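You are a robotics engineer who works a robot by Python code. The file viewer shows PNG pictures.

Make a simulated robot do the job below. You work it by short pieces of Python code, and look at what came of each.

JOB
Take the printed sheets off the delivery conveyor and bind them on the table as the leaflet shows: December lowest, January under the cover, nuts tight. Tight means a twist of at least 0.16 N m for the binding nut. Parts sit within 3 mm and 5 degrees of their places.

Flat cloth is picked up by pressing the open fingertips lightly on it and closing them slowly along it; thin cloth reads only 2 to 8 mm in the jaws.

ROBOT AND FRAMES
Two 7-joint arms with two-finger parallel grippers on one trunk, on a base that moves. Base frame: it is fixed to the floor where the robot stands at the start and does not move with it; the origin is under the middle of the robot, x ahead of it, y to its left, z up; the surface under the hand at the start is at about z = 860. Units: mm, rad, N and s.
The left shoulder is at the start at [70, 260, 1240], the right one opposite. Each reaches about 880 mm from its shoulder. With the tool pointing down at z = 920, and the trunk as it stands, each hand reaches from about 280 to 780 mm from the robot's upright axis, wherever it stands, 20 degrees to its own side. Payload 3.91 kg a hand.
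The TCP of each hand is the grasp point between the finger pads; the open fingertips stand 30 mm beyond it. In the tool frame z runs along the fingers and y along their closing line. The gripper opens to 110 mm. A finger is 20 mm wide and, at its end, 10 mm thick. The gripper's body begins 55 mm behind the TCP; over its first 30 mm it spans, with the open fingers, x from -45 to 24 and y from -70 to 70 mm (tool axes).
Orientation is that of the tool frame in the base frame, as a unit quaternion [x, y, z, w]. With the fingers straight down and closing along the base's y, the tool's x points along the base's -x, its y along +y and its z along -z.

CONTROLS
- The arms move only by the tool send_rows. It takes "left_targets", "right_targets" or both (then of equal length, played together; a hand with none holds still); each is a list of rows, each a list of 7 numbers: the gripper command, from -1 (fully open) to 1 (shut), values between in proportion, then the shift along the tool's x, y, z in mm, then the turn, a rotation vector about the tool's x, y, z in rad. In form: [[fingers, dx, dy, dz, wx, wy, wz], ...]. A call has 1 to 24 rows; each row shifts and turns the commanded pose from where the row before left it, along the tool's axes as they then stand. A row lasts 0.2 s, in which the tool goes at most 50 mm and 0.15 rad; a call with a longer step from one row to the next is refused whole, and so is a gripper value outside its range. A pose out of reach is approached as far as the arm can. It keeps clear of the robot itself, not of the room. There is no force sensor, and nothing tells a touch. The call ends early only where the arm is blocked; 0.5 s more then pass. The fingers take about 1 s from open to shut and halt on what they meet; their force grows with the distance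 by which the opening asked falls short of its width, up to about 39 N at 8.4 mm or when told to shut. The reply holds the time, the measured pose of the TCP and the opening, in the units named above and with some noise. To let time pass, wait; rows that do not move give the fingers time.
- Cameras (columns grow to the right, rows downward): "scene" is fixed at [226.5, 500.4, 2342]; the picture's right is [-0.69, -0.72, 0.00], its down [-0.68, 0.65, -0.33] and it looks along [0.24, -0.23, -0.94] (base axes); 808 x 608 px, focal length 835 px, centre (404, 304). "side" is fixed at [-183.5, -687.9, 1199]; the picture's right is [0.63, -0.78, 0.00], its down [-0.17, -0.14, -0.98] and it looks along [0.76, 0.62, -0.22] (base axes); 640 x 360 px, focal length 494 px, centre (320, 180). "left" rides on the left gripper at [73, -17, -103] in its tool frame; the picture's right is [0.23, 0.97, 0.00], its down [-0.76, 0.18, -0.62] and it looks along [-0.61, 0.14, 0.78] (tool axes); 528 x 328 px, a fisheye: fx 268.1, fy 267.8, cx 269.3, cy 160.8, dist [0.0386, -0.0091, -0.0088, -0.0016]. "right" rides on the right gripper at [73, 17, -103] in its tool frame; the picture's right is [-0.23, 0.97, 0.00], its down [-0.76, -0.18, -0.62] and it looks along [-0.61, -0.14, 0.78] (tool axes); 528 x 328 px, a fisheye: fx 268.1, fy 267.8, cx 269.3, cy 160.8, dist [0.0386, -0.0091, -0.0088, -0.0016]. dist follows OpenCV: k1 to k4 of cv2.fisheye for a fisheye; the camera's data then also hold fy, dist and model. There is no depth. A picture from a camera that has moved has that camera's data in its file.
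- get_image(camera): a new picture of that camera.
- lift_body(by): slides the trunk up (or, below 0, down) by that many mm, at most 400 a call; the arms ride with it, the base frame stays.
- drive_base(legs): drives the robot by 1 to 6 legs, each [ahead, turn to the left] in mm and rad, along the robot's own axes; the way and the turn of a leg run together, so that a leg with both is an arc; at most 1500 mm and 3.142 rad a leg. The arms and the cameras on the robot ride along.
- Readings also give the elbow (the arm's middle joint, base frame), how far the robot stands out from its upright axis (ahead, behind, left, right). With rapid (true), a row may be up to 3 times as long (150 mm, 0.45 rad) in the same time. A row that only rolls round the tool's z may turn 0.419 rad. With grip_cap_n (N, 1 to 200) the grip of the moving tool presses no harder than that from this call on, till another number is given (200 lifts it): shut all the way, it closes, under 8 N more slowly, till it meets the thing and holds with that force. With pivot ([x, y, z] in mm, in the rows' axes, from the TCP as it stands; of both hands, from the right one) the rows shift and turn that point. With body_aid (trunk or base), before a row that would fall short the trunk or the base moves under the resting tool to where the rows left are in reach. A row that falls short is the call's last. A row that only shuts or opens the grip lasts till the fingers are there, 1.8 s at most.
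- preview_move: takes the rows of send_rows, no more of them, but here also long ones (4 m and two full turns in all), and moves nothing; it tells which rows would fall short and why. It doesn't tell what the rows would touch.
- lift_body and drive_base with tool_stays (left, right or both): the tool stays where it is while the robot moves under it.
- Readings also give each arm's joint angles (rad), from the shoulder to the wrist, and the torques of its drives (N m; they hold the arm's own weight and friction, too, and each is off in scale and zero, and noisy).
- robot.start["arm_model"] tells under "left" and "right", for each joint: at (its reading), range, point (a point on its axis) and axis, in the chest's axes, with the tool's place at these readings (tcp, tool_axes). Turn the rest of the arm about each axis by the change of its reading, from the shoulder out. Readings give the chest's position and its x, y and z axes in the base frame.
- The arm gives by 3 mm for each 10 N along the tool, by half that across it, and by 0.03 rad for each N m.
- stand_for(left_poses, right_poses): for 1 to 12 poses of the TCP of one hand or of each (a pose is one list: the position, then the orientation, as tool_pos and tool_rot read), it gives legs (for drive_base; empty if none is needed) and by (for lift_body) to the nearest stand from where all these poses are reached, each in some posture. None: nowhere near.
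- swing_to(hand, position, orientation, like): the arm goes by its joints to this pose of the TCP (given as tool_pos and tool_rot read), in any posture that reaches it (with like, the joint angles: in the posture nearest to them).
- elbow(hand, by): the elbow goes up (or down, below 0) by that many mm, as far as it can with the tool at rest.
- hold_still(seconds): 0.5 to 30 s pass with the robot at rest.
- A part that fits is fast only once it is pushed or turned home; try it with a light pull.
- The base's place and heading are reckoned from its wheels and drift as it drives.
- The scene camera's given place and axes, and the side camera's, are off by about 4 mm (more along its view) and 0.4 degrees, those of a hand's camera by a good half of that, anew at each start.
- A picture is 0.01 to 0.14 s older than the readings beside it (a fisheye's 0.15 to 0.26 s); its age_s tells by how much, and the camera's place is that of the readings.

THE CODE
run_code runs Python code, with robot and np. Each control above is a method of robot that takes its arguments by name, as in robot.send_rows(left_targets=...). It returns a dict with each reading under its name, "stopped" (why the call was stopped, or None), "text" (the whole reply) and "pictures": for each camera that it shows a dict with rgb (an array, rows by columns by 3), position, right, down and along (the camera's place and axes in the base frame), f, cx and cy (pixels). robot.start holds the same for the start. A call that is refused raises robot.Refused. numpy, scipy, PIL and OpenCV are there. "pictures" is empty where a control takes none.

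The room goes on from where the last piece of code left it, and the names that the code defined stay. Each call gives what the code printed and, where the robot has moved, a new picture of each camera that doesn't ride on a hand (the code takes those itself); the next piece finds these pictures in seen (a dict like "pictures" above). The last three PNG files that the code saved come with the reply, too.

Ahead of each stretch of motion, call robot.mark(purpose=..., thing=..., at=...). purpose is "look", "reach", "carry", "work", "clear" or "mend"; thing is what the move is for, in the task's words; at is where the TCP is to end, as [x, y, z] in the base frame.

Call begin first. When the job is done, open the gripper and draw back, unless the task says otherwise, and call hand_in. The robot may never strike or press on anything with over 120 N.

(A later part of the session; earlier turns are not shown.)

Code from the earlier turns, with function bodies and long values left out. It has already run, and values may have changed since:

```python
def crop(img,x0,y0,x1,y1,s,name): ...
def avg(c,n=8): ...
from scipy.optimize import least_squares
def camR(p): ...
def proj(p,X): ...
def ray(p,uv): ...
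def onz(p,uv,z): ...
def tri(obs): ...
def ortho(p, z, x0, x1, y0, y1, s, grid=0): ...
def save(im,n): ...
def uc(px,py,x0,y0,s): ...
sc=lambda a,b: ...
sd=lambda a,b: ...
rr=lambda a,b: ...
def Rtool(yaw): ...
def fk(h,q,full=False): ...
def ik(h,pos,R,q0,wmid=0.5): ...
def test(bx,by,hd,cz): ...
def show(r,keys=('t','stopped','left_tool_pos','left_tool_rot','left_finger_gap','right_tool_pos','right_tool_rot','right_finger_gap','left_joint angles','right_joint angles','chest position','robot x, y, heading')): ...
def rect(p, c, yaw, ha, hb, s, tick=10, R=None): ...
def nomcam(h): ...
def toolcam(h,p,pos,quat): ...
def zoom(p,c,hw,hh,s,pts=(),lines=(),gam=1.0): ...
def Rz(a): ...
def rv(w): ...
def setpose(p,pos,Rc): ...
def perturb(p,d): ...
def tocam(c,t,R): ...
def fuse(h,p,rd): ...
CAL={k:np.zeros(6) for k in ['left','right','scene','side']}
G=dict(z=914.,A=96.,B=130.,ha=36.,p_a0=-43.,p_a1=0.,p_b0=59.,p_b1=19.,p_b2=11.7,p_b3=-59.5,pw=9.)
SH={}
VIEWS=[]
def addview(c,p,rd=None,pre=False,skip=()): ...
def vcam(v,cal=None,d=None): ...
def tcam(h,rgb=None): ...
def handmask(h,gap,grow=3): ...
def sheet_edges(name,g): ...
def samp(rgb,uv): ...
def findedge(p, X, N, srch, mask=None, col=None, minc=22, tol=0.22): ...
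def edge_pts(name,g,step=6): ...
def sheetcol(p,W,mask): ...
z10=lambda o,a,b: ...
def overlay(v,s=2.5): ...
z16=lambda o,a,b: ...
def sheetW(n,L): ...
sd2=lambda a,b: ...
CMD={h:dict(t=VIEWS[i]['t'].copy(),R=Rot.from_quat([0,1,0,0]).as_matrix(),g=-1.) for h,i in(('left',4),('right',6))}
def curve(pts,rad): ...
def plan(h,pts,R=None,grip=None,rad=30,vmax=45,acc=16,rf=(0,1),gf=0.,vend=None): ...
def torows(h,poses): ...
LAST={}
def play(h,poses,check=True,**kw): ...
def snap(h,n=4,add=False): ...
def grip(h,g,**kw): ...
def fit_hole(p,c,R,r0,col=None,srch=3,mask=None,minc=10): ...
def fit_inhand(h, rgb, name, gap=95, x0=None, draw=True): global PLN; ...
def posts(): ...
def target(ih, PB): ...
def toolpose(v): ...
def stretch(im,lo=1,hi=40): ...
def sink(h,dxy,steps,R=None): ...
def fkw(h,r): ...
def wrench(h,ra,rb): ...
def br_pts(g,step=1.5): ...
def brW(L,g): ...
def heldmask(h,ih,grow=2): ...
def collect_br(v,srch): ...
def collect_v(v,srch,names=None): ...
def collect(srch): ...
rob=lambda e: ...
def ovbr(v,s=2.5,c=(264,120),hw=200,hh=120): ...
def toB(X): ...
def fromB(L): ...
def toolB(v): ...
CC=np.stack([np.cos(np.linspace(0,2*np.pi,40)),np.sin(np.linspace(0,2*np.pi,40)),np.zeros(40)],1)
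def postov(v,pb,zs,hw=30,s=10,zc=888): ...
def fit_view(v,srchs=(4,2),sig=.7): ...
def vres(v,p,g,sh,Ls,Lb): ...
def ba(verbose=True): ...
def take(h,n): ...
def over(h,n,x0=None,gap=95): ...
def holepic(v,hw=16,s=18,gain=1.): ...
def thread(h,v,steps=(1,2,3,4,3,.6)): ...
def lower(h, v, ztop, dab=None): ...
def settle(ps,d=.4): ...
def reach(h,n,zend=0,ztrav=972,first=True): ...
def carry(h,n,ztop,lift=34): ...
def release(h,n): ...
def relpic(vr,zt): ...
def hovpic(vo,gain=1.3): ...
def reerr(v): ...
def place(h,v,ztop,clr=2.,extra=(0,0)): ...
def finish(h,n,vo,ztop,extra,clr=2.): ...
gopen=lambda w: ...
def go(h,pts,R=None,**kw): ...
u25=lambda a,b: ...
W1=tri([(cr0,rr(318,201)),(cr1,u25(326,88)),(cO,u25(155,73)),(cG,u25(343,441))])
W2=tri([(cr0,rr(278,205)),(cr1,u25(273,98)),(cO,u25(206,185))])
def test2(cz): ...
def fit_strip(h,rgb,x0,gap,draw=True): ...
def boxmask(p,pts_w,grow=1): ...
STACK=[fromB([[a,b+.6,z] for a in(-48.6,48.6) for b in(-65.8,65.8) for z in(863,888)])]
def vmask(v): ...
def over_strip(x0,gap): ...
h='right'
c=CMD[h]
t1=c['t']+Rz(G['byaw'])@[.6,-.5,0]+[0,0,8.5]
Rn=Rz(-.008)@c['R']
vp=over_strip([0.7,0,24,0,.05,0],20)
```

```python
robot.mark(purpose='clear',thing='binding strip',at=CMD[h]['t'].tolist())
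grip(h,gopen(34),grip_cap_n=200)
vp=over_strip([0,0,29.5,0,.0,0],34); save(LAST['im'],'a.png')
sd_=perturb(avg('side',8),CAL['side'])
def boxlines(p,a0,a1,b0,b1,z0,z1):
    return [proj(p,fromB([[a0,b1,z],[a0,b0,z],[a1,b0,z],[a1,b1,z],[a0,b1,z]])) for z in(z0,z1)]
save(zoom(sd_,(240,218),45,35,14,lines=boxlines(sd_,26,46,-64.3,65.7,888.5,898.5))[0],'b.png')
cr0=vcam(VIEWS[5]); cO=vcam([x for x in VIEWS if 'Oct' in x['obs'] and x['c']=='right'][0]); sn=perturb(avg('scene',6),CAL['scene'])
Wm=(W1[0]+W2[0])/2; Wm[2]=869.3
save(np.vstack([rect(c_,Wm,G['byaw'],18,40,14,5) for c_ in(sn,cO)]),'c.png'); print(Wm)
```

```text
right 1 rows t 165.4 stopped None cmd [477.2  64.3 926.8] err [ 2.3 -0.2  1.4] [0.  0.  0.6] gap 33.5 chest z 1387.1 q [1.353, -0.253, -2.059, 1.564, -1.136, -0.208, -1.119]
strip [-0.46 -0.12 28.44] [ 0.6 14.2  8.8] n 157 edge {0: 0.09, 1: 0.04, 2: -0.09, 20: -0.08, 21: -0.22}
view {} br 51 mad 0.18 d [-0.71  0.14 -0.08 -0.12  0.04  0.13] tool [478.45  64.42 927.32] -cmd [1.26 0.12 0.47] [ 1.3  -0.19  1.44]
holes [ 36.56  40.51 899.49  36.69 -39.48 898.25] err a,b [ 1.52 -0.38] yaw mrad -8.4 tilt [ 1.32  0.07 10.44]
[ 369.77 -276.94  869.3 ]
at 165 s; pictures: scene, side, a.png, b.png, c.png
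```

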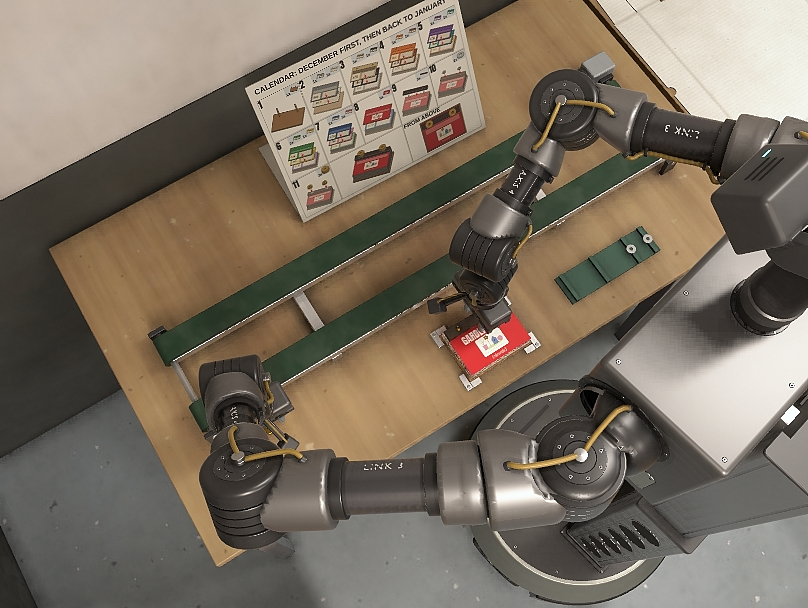

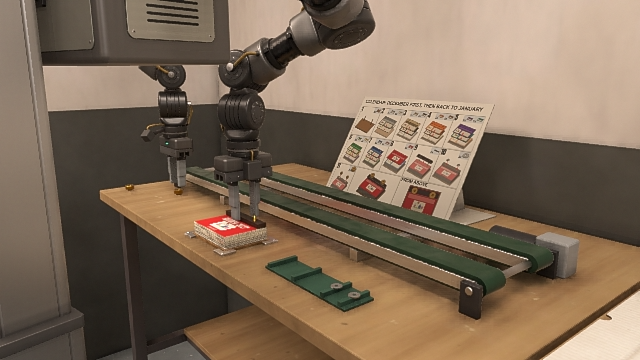

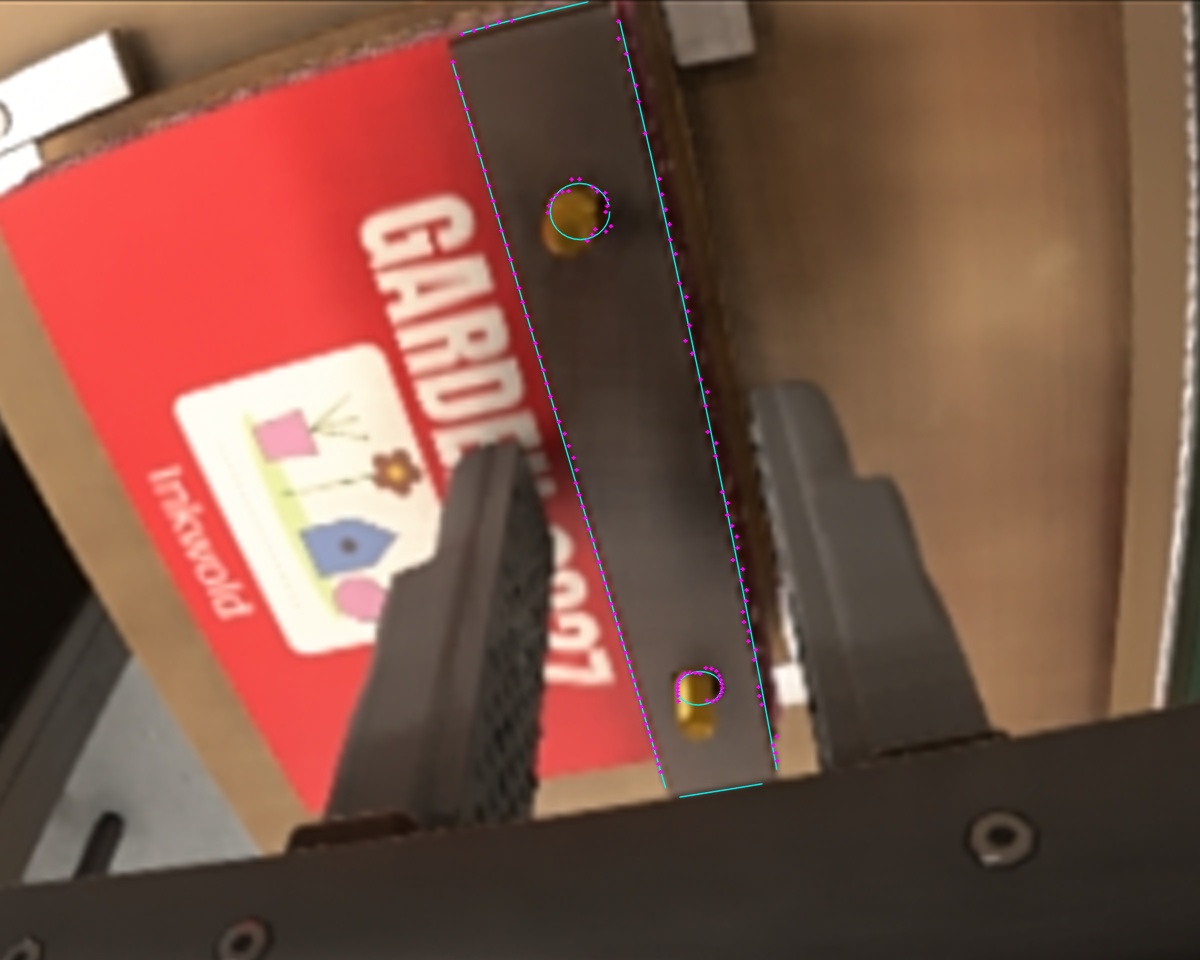

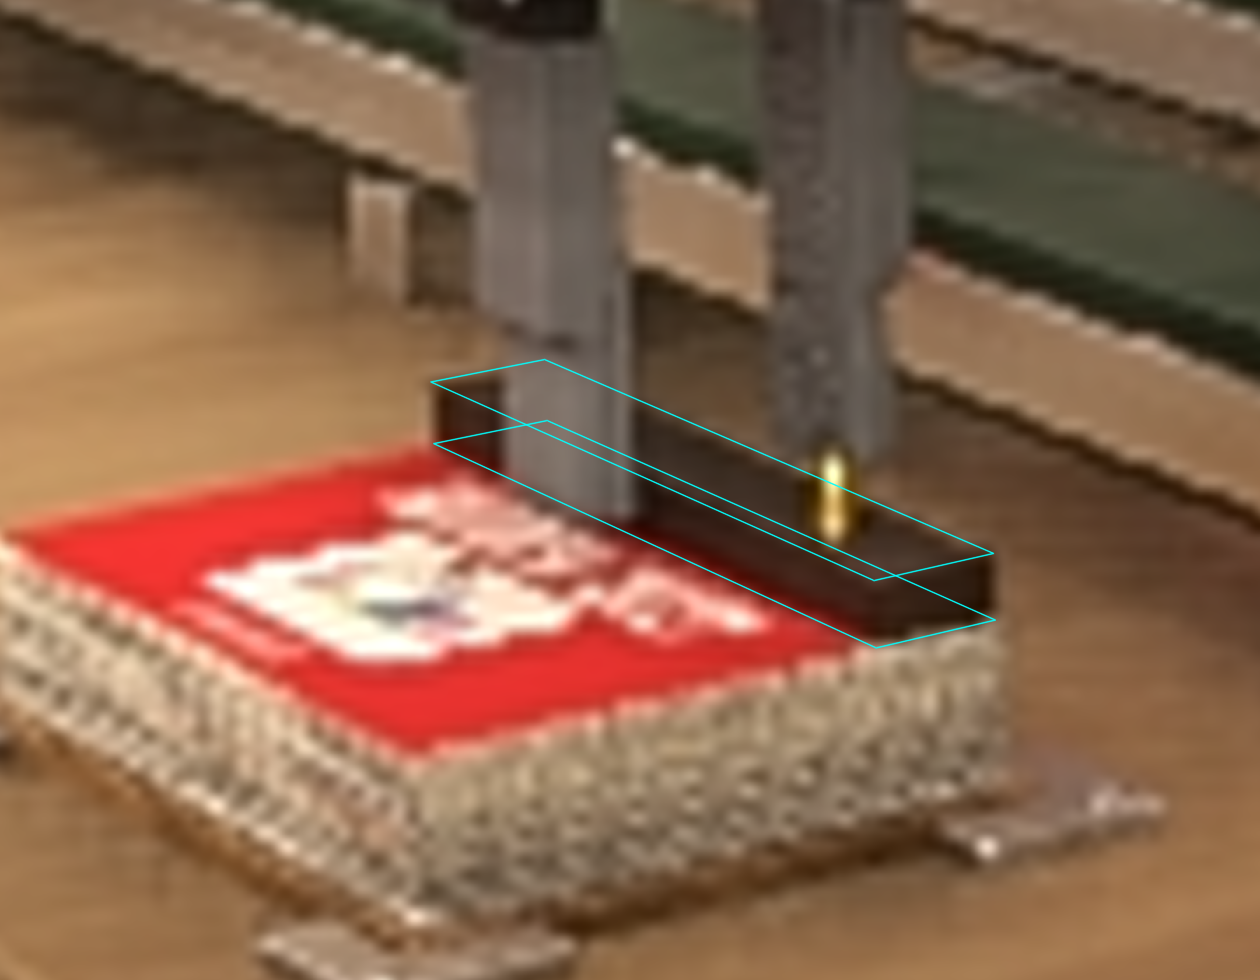

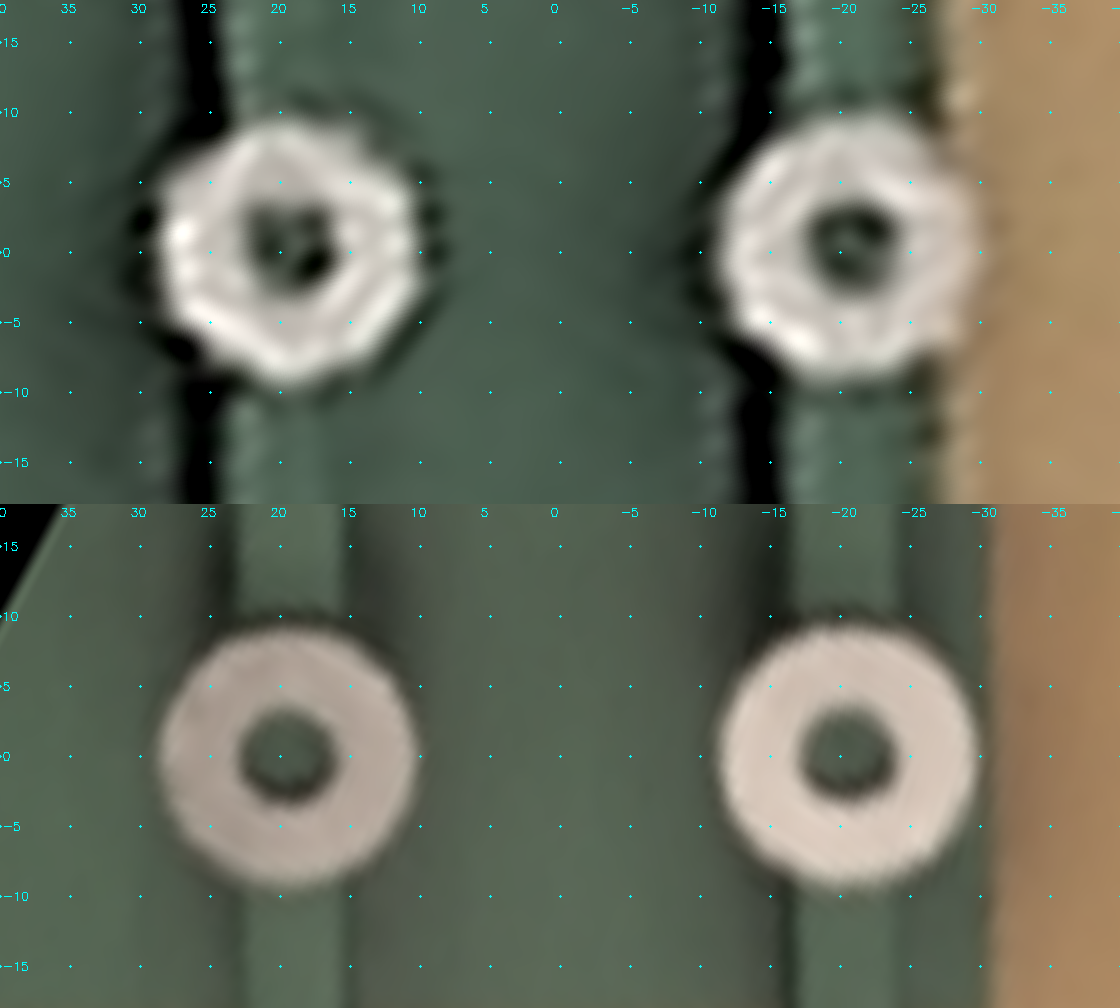

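```python
WS=[Wm+Rz(G['byaw'])@[.1,19.3,.2],Wm+Rz(G['byaw'])@[.2,-20.6,.2]]
STACK.append(fromB([[a,b+.5,z] for a in(26,47) for b in(-65.3,65.3) for z in(888,898.5)]))
RW=Rtool(G['byaw']-np.pi/2); h='right'
def fit_ring(h,rgb,x0,gap,radii,srch=(5,3,1.5),zs=1.5,minc=18,zoomw=45):
    # flat ring(s) square to the tool: centre in the tool frame; radii: (r, +1 if the part lies outside that circle)
    p=tcam(h,rgb); mask=handmask(h,gap,1) if gap else None; x=np.array(x0,float); pr=x.copy()
    an=np.linspace(0,2*np.pi,48,endpoint=False); C=np.stack([np.cos(an),np.sin(an),0*an],1)
    L=np.concatenate([C*r_ for r_,s in radii]); N=np.concatenate([C*s for r_,s in radii]); I=np.repeat(np.arange(len(radii)),48); rm=np.mean([r_ for r_,s in radii])
    for sr in srch:
        col=np.median(samp(rgb,proj(p,C*rm+x)),0)
        uv,ok,nn=findedge(p,L+x,N,sr,mask,col,minc=minc,tol=.25)
        def f(y):
            e=((proj(p,L[ok]+y)-uv[ok])*nn[ok]).sum(1)
            return np.r_[np.sign(e)*np.sqrt(np.log1p((e/.4)**2))*.5,(y-pr)/[5,5,zs]]
        x=least_squares(f,x).x
    e=((proj(p,L+x)-uv)*nn).sum(1)
    print('ring',x.round(2),'n',ok.sum(),'edge',{int(j):round(float(np.median(e[ok&(I==j)])),2) for j in set(I[ok])})
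    LAST['im']=zoom(p,proj(p,x),zoomw,zoomw,int(450/zoomw),uv[ok],[proj(p,CC*r_+x) for r_,s in radii])[0]
    return x
c=CMD[h]['t']; end=WS[0]+[0,0,25.5+12]-[1,0,.3]
robot.mark(purpose='reach',thing='washer',at=(WS[0]+[0,0,25.5]).tolist())
go(h,[np.r_[c[:2],958],np.r_[end[:2],950],end],RW,rad=[16,20],rf=(.08,.92),grip=gopen(28),gf=.3,settle=True)
v=snap(h,6); xw=fit_ring(h,v['rgb'],[0,0,37.5],28,[(9.1,-1),(3.5,1)]); save(LAST['im'],'a.png')
t,R=toolpose(v); print(R@xw+t-WS[0]); save(zoom(v,(264,164),264,164,2.5)[0],'b.png')
```

```text
right 18 rows t 169.3 stopped None cmd [ 372.8 -258.1  906.7] err [ 0.4 -1.4  0.1] [ 6.2  1.4 -1.7] gap 27.7 chest z 1389.0 q [1.189, 0.641, -2.19, 2.29, -1.063, -0.773, 0.178]
ring [-1.59 -3.47 37.94] n 96 edge {0: -0.01, 1: 0.09}
[-1.75  2.83 -0.76]
at 169 s; pictures: scene, side, a.png, b.png
```

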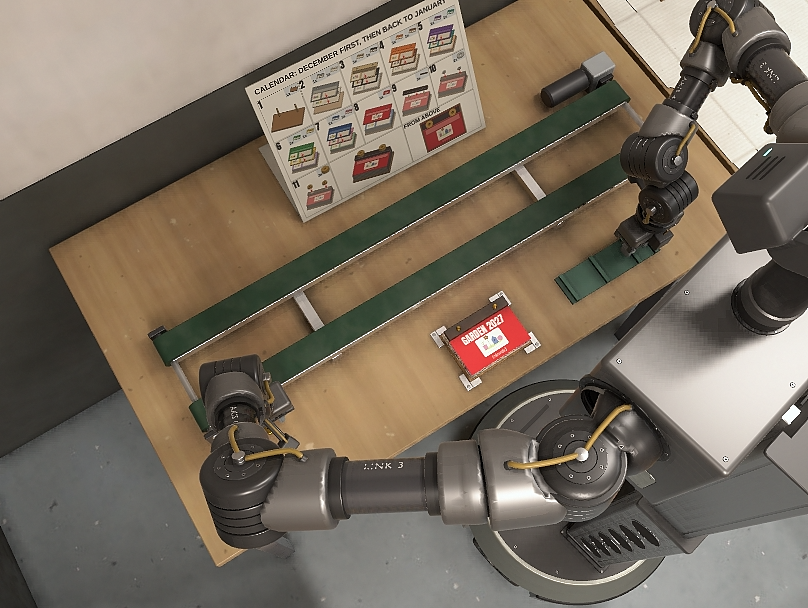

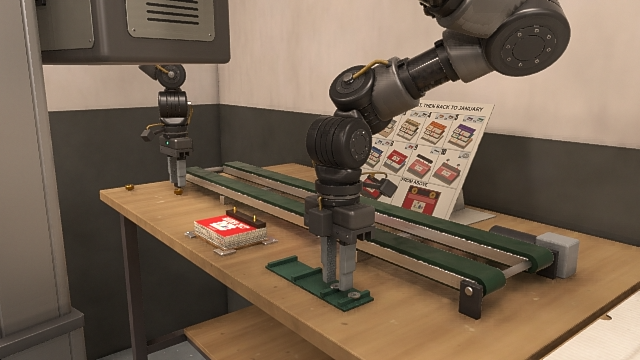

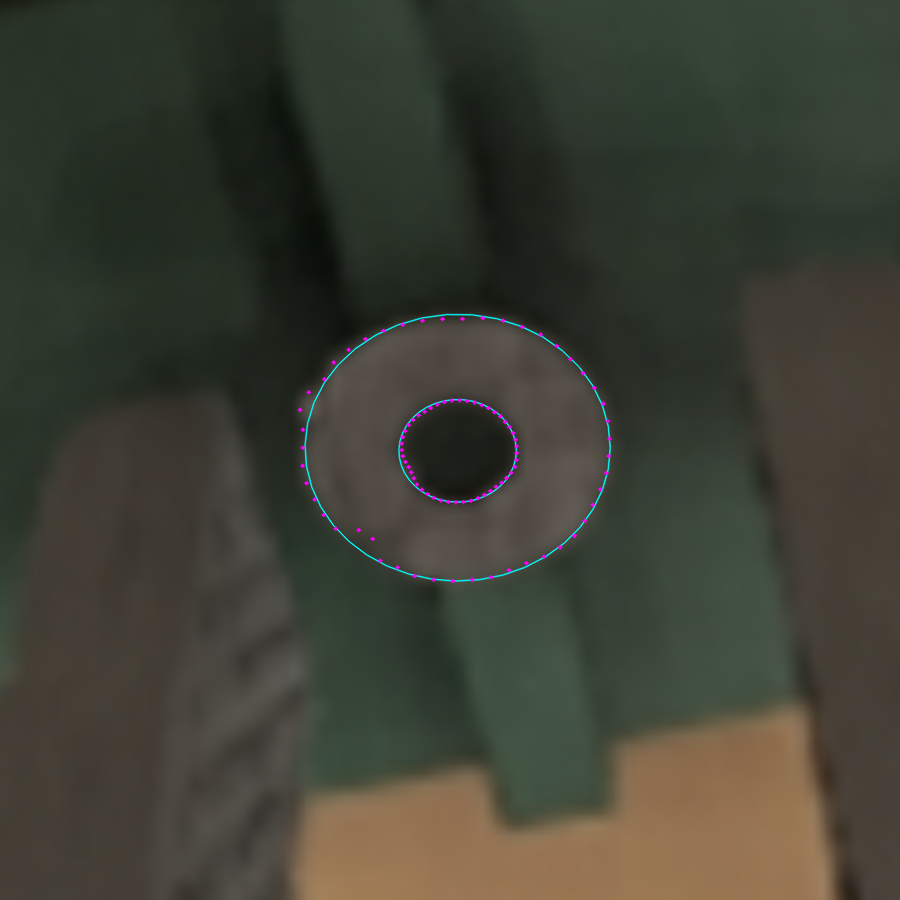

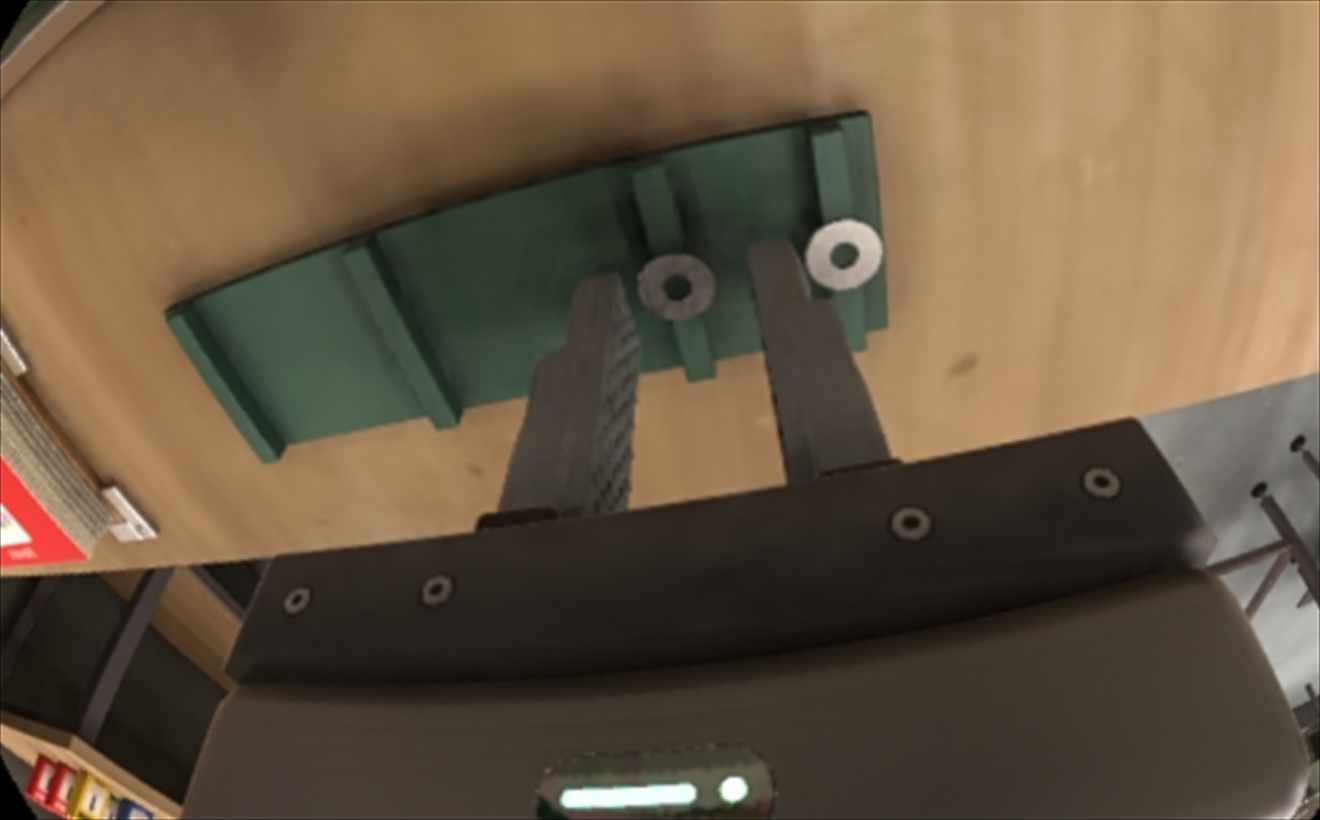

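```python
import inspect
print(CMD['right'], CMD['left'])
v=snap('right',3)
print(v.keys())
from PIL import Image
Image.fromarray(np.clip(v['rgb'],0,255).astype(np.uint8)).resize((1056,656),Image.BICUBIC).save('r.png')
```

```text
{'t': array([ 372.82, -258.07,  906.7 ]), 'R': array([[ 0.98, -0.21,  0.  ],
       [-0.21, -0.98,  0.  ],
       [ 0.  ,  0.  , -1.  ]]), 'g': 0.49090909090909096} {'t': array([594. , 468.8, 919.2]), 'R': array([[-0.98,  0.21,  0.  ],
       [ 0.21,  0.98,  0.  ],
       [ 0.  ,  0.  , -1.  ]]), 'g': 0.19999999999999996}
dict_keys(['c', 'rgb', 'pre', 'skip', 'd', 'base', 'gone', 't', 'R', 'gap'])
at 169 s; pictures: r.png
```

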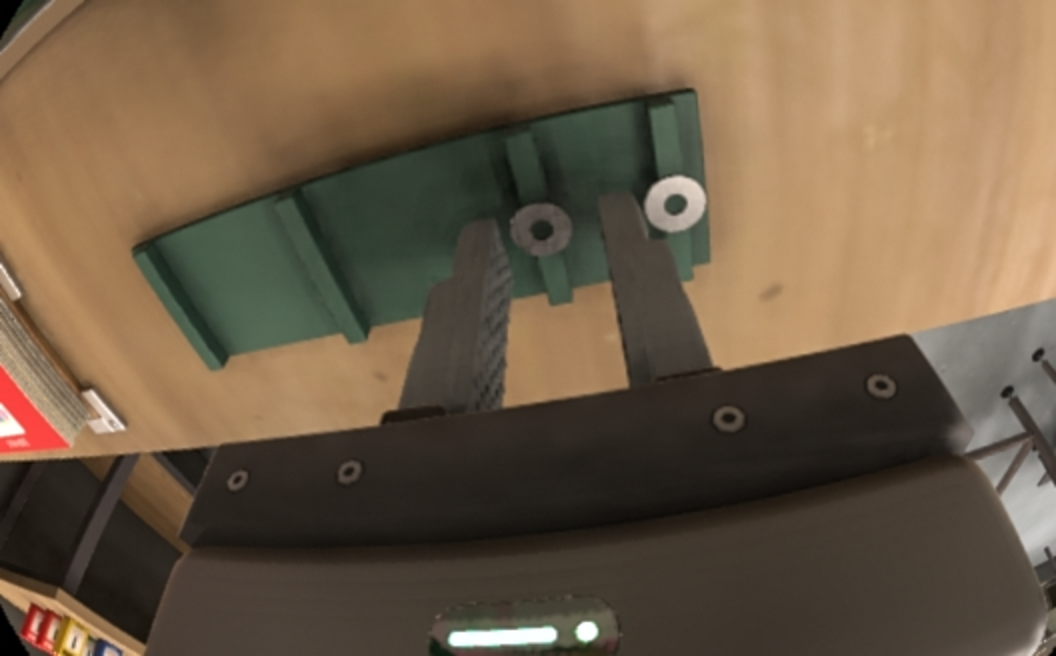

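```python
h='right'
x=fit_ring(h,v['rgb'],xw,v['gap'],[(9.1,-1),(3.5,1)])
c=CMD[h]; t0=c['t'].copy()
t1=t0+c['R']@np.array([-1.2,-2.8,4.]); t2=t0+c['R']@np.array([-1.2,-2.8,11.6])
robot.mark(purpose='reach',thing='washer',at=t2.tolist())
r0=LAST['r']
r=play(h,[(t1,c['R'],c['g']),(t1*.3+t2*.7,c['R'],c['g']),(t2,c['R'],c['g'])],check=False)
v=snap(h,4)
xw1=fit_ring(h,v['rgb'],x-np.array([-1.2,-2.8,11.6]),v['gap'],[(9.1,-1),(3.5,1)])
save(LAST['im'],'a.png'); print(wrench(h,r,r0))
```

```text
ring [-1.76 -3.5  38.26] n 96 edge {0: 0.03, 1: 0.08}
right 3 rows t 170.4 stopped None cmd [ 372.2 -255.1  895.1] err [ 0.6 -0.7  0.9] [ 6.  -0.6 -1.7] gap 27.7 chest z 1389.0 q [1.159, 0.635, -2.185, 2.258, -1.042, -0.785, 0.147]
ring [ 0.37 -1.   26.98] n 96 edge {0: 0.03, 1: 0.04}
[ 0.09 -0.3   1.6   0.1  -0.11  0.02]
at 170 s; pictures: scene, side, a.png
```

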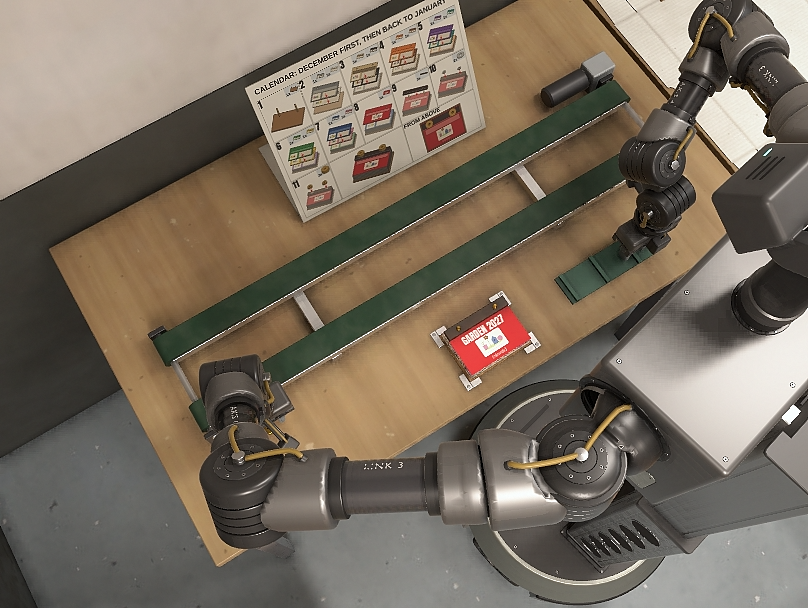

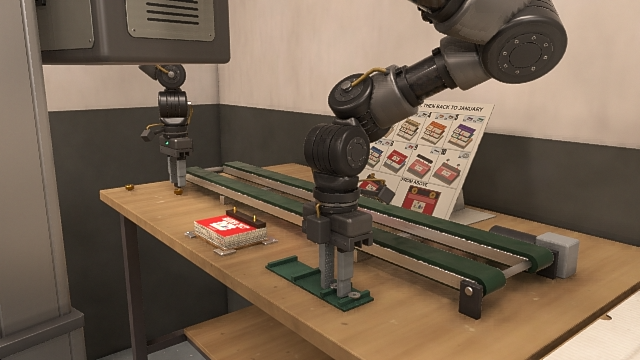

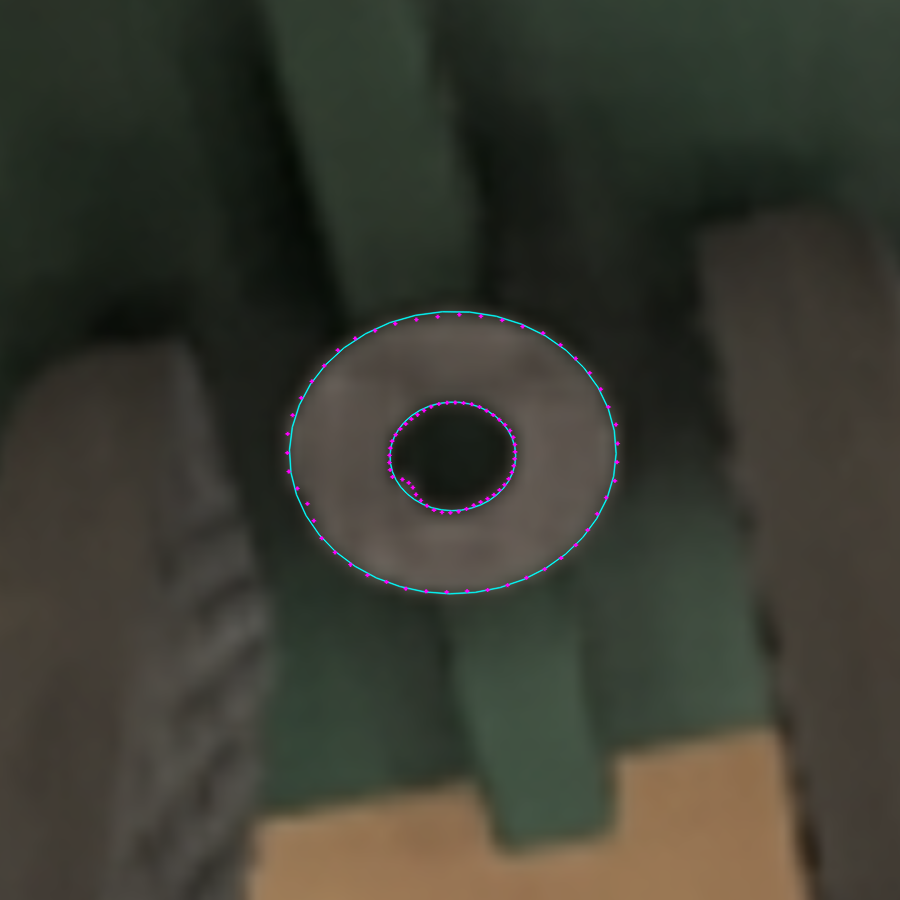

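```python
c=CMD[h]
t3=c['t']+c['R']@np.array([0,-0.5,0.9])
r=play(h,[(t3,c['R'],c['g']),(t3,c['R'],1.0)],check=False,grip_cap_n=9)
v=snap(h,4)
xw2=fit_ring(h,v['rgb'],[0.3,0,26.2],v['gap'],[(9.1,-1),(3.5,1)])
save(LAST['im'],'a.png'); print(wrench(h,r,r0))
```

```text
right 2 rows t 171.7 stopped None cmd [ 372.3 -254.6  894.2] err [ 0.9 -0.8  1.5] [ 6.2  1.4 -1.7] gap 17.6 chest z 1389.0 q [1.159, 0.635, -2.183, 2.255, -1.042, -0.782, 0.145]
ring [-0.2  -0.36 26.05] n 75 edge {0: 0.03, 1: 0.03}
[ 0.09  0.51 -0.19  0.06 -0.05  0.05]
at 172 s; pictures: scene, side, a.png
```

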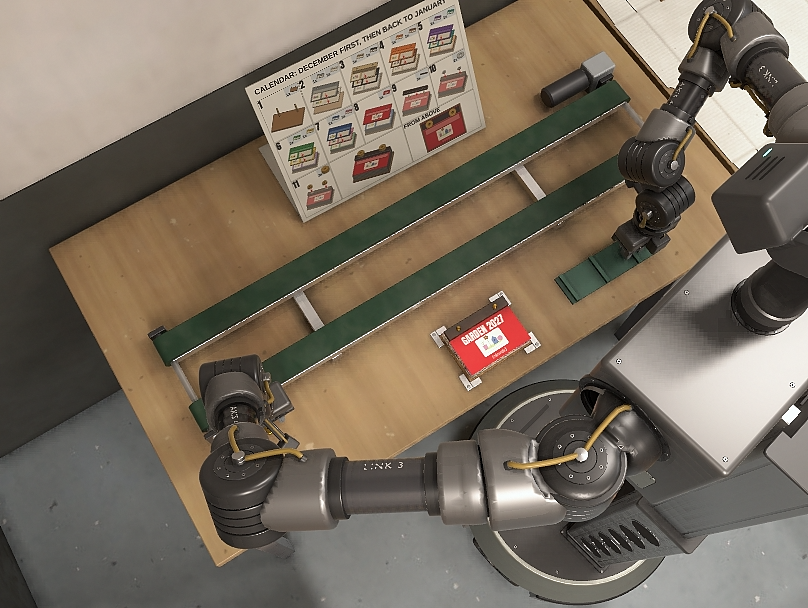

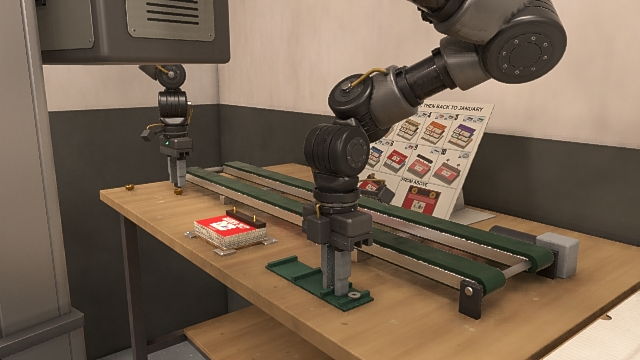

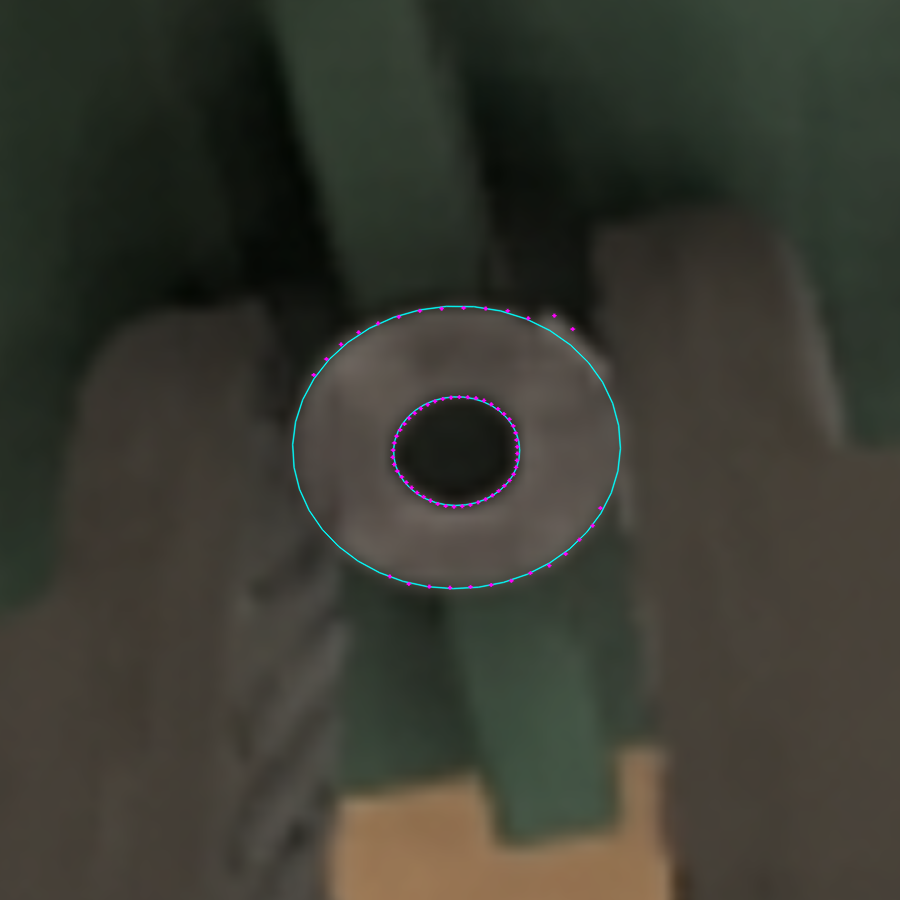

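```python
c=CMD[h]
PT=np.array([[35.1,40.9],[35.7,-39.1]])
pw=fromB([PT[0][0],PT[0][1],942.5]); tgt=pw-np.array([.8,.3,0])
robot.mark(purpose='carry',thing='washer',at=[tgt[0],tgt[1],930.5])
p1=c['t'].copy(); p1[2]=955; p2=tgt.copy(); p2[2]=956
r=go(h,[p1,p2,tgt],rad=22,settle=True)
v=snap(h,4); v['usebr']=True; v['skip']=set(SH); v['held']=[]
xw3=fit_ring(h,v['rgb'],xw2,v['gap'],[(9.1,-1),(3.5,1)])
save(LAST['im'],'a.png')
Image.fromarray(np.clip(v['rgb'],0,255).astype(np.uint8)).resize((1056,656),Image.BICUBIC).save('r.png')
t,R=fit_view(v); print(toB(t+R@xw3))
save(ovbr(v,2),'b.png')
```

```text
right 15 rows t 175.2 stopped None cmd [484.2 103.6 942.5] err [1.2 0.8 0.1] [ 6.2  1.4 -1.7] gap 17.6 chest z 1389.7 q [1.333, -0.328, -1.981, 1.428, -1.208, -0.175, 0.407]
ring [ 0.04 -0.33 25.78] n 68 edge {0: 0.08, 1: 0.01}
view {} br 40 mad 0.11 d [-0.1  -0.46 -0.66 -0.05  0.04  0.01] tool [484.71 103.1  942.01] -cmd [ 0.47 -0.47 -0.49] [ 3.3   0.58 -0.85]
[ 34.94  40.48 916.23]
at 175 s; pictures: scene, side, a.png, r.png, b.png
```

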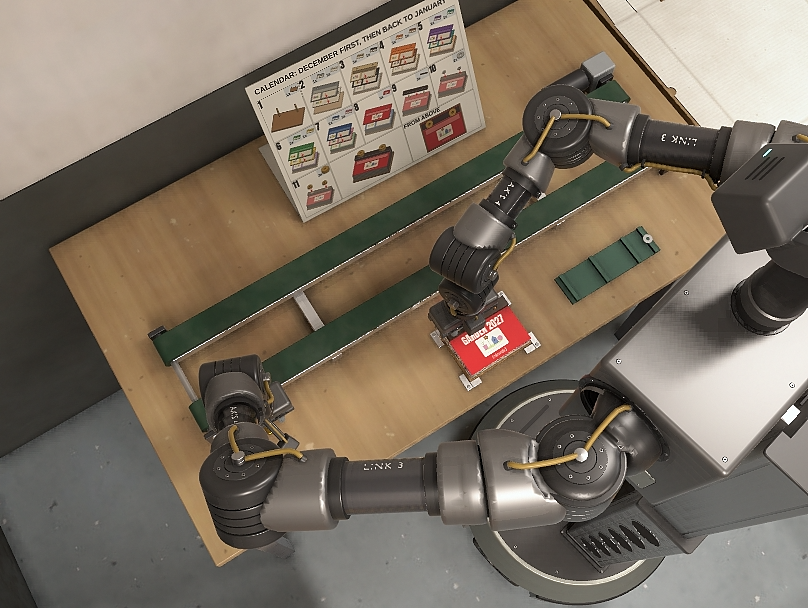

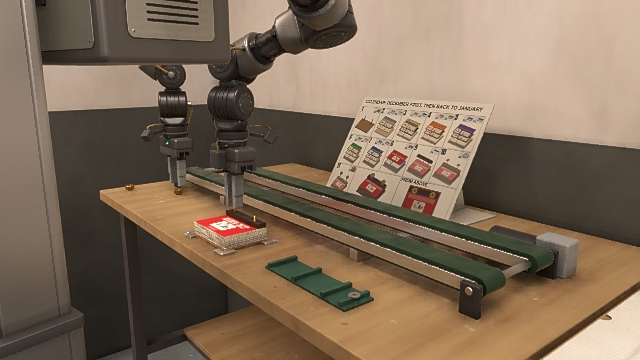

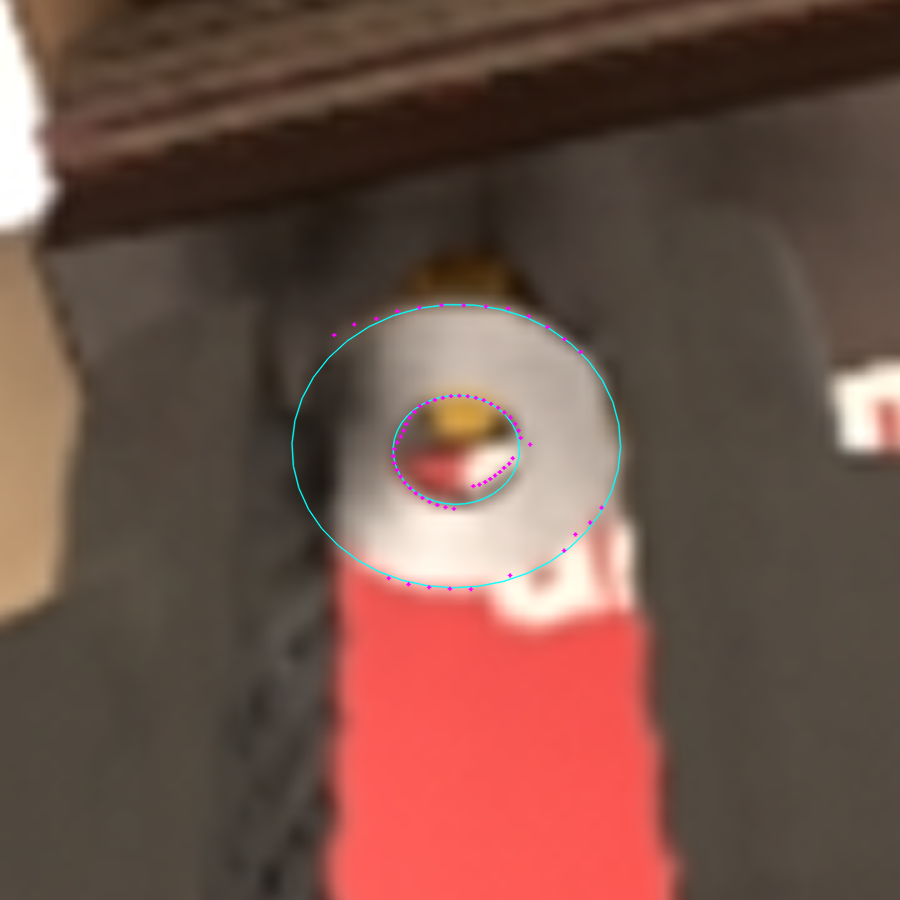

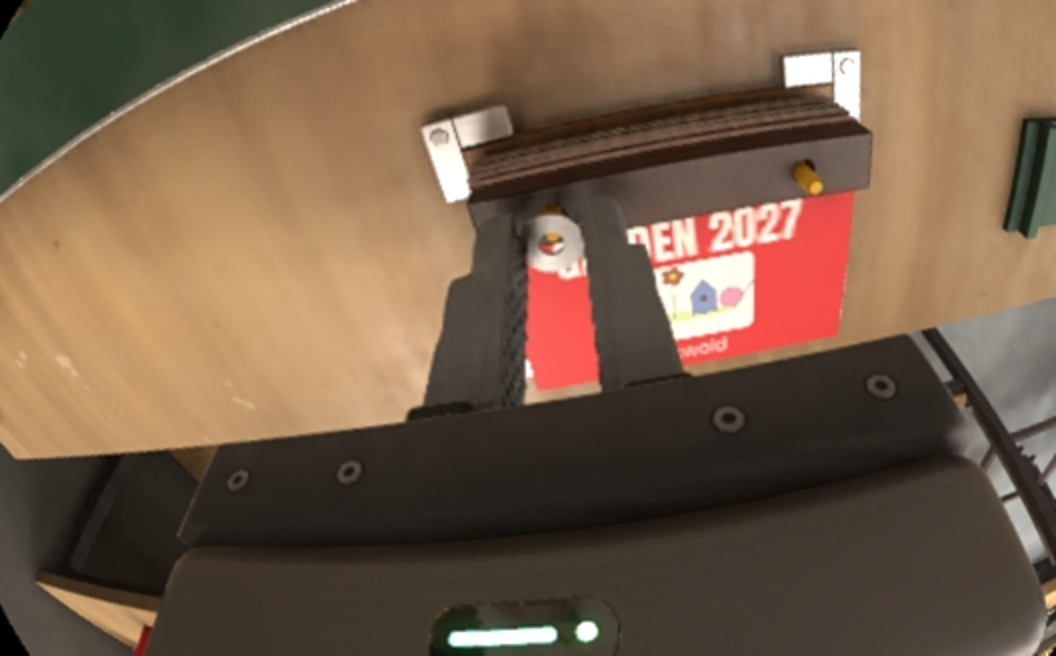

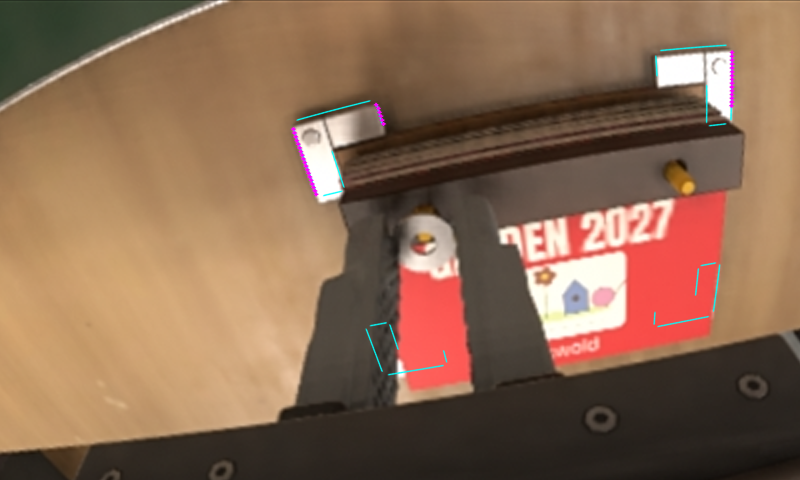

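```python
im=postov(v,PT,[(908.8,1.9),(898.3,3)],hw=22,s=20,zc=905)
save(im,'a.png')
p=vcam(v)
ims=[zoom(p,c_,40,30,10,lines=[proj(p,x) for x in []])[0] for c_ in [(228,78),(410,42)]]
save(ovbr(v,4),'b.png')
```

```text
at 175 s; pictures: a.png, b.png
```

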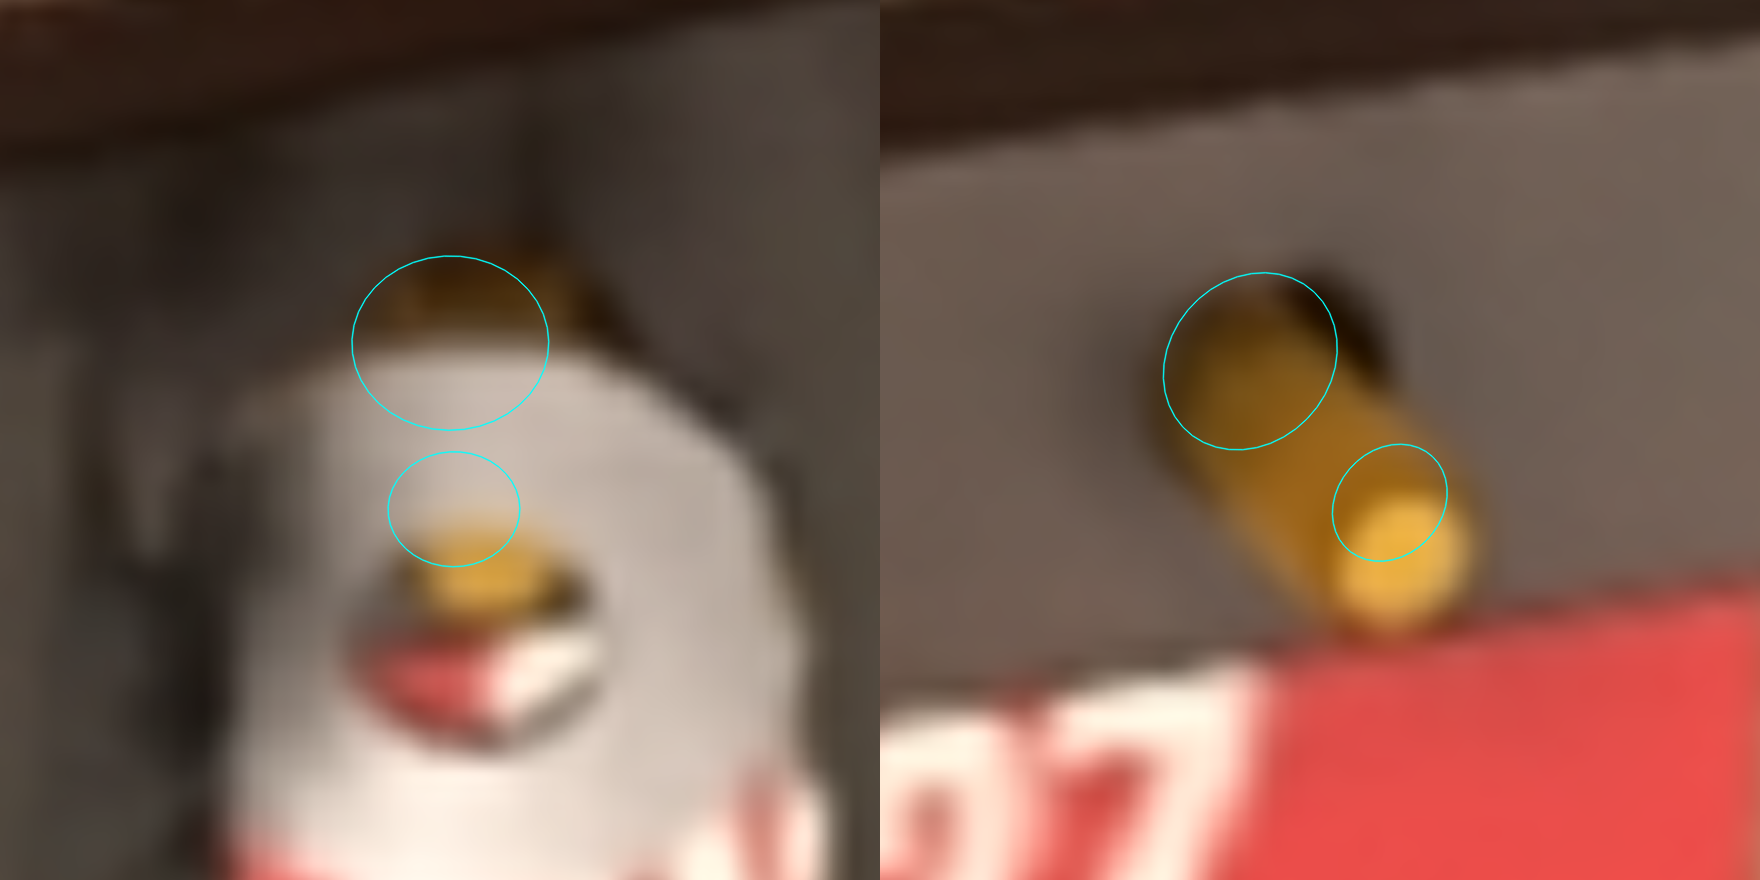

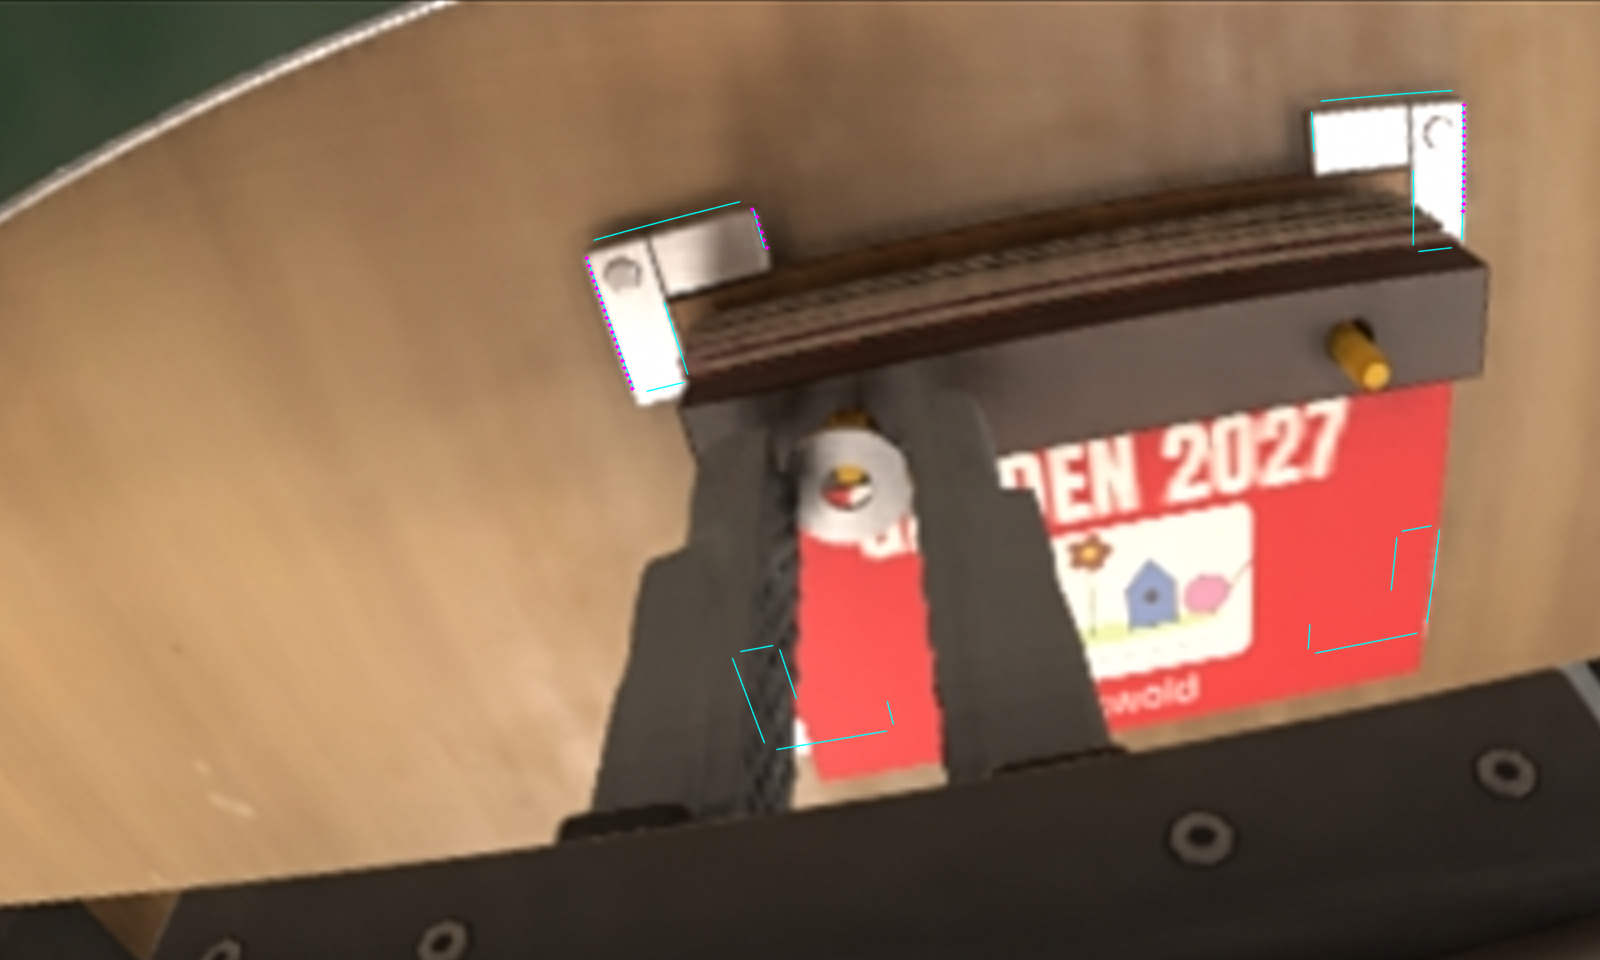

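```python
def collect_br(v,srch):
    p=vcam(v); L,N,I=br_pts(G); Rb=Rz(G['byaw']); X=brW(L,G); Nw=N@Rb.T
    uv,ok,nn=findedge(p,X,Nw,srch,vmask(v),None,minc=18)
    dv=p['position']-X; face=-(dv*Nw).sum(1)/dv[:,2]
    ci=samp(p['rgb'],uv+nn*1.5); co=samp(p['rgb'],uv-nn*1.5)
    pale=(ci[:,2]/(ci[:,0]+1)>co[:,2]/(co[:,0]+1)+.08)&(ci[:,2]>co[:,2]+10)
    ok&=((face<0.15)&pale)|((face>=.15)&(ci[:,2]>co[:,2]+70))
    v['br']=(ok,uv[ok],nn[ok])
t,R=fit_view(v,srchs=(5,3,2),sig=1.5); print(toB(t+R@xw3))
save(postov(v,PT,[(908.8,1.9),(898.3,3)],hw=22,s=20,zc=905),'a.png')
save(ovbr(v,4),'b.png')
```

```text
view {} br 87 mad 0.07 d [ 2.2  -0.94 -0.83 -0.07 -0.1   0.23] tool [487.01 102.62 941.85] -cmd [ 2.77 -0.96 -0.65] [ 3.29  0.45 -0.63]
[ 37.29  40.48 916.06]
at 175 s; pictures: a.png, b.png
```

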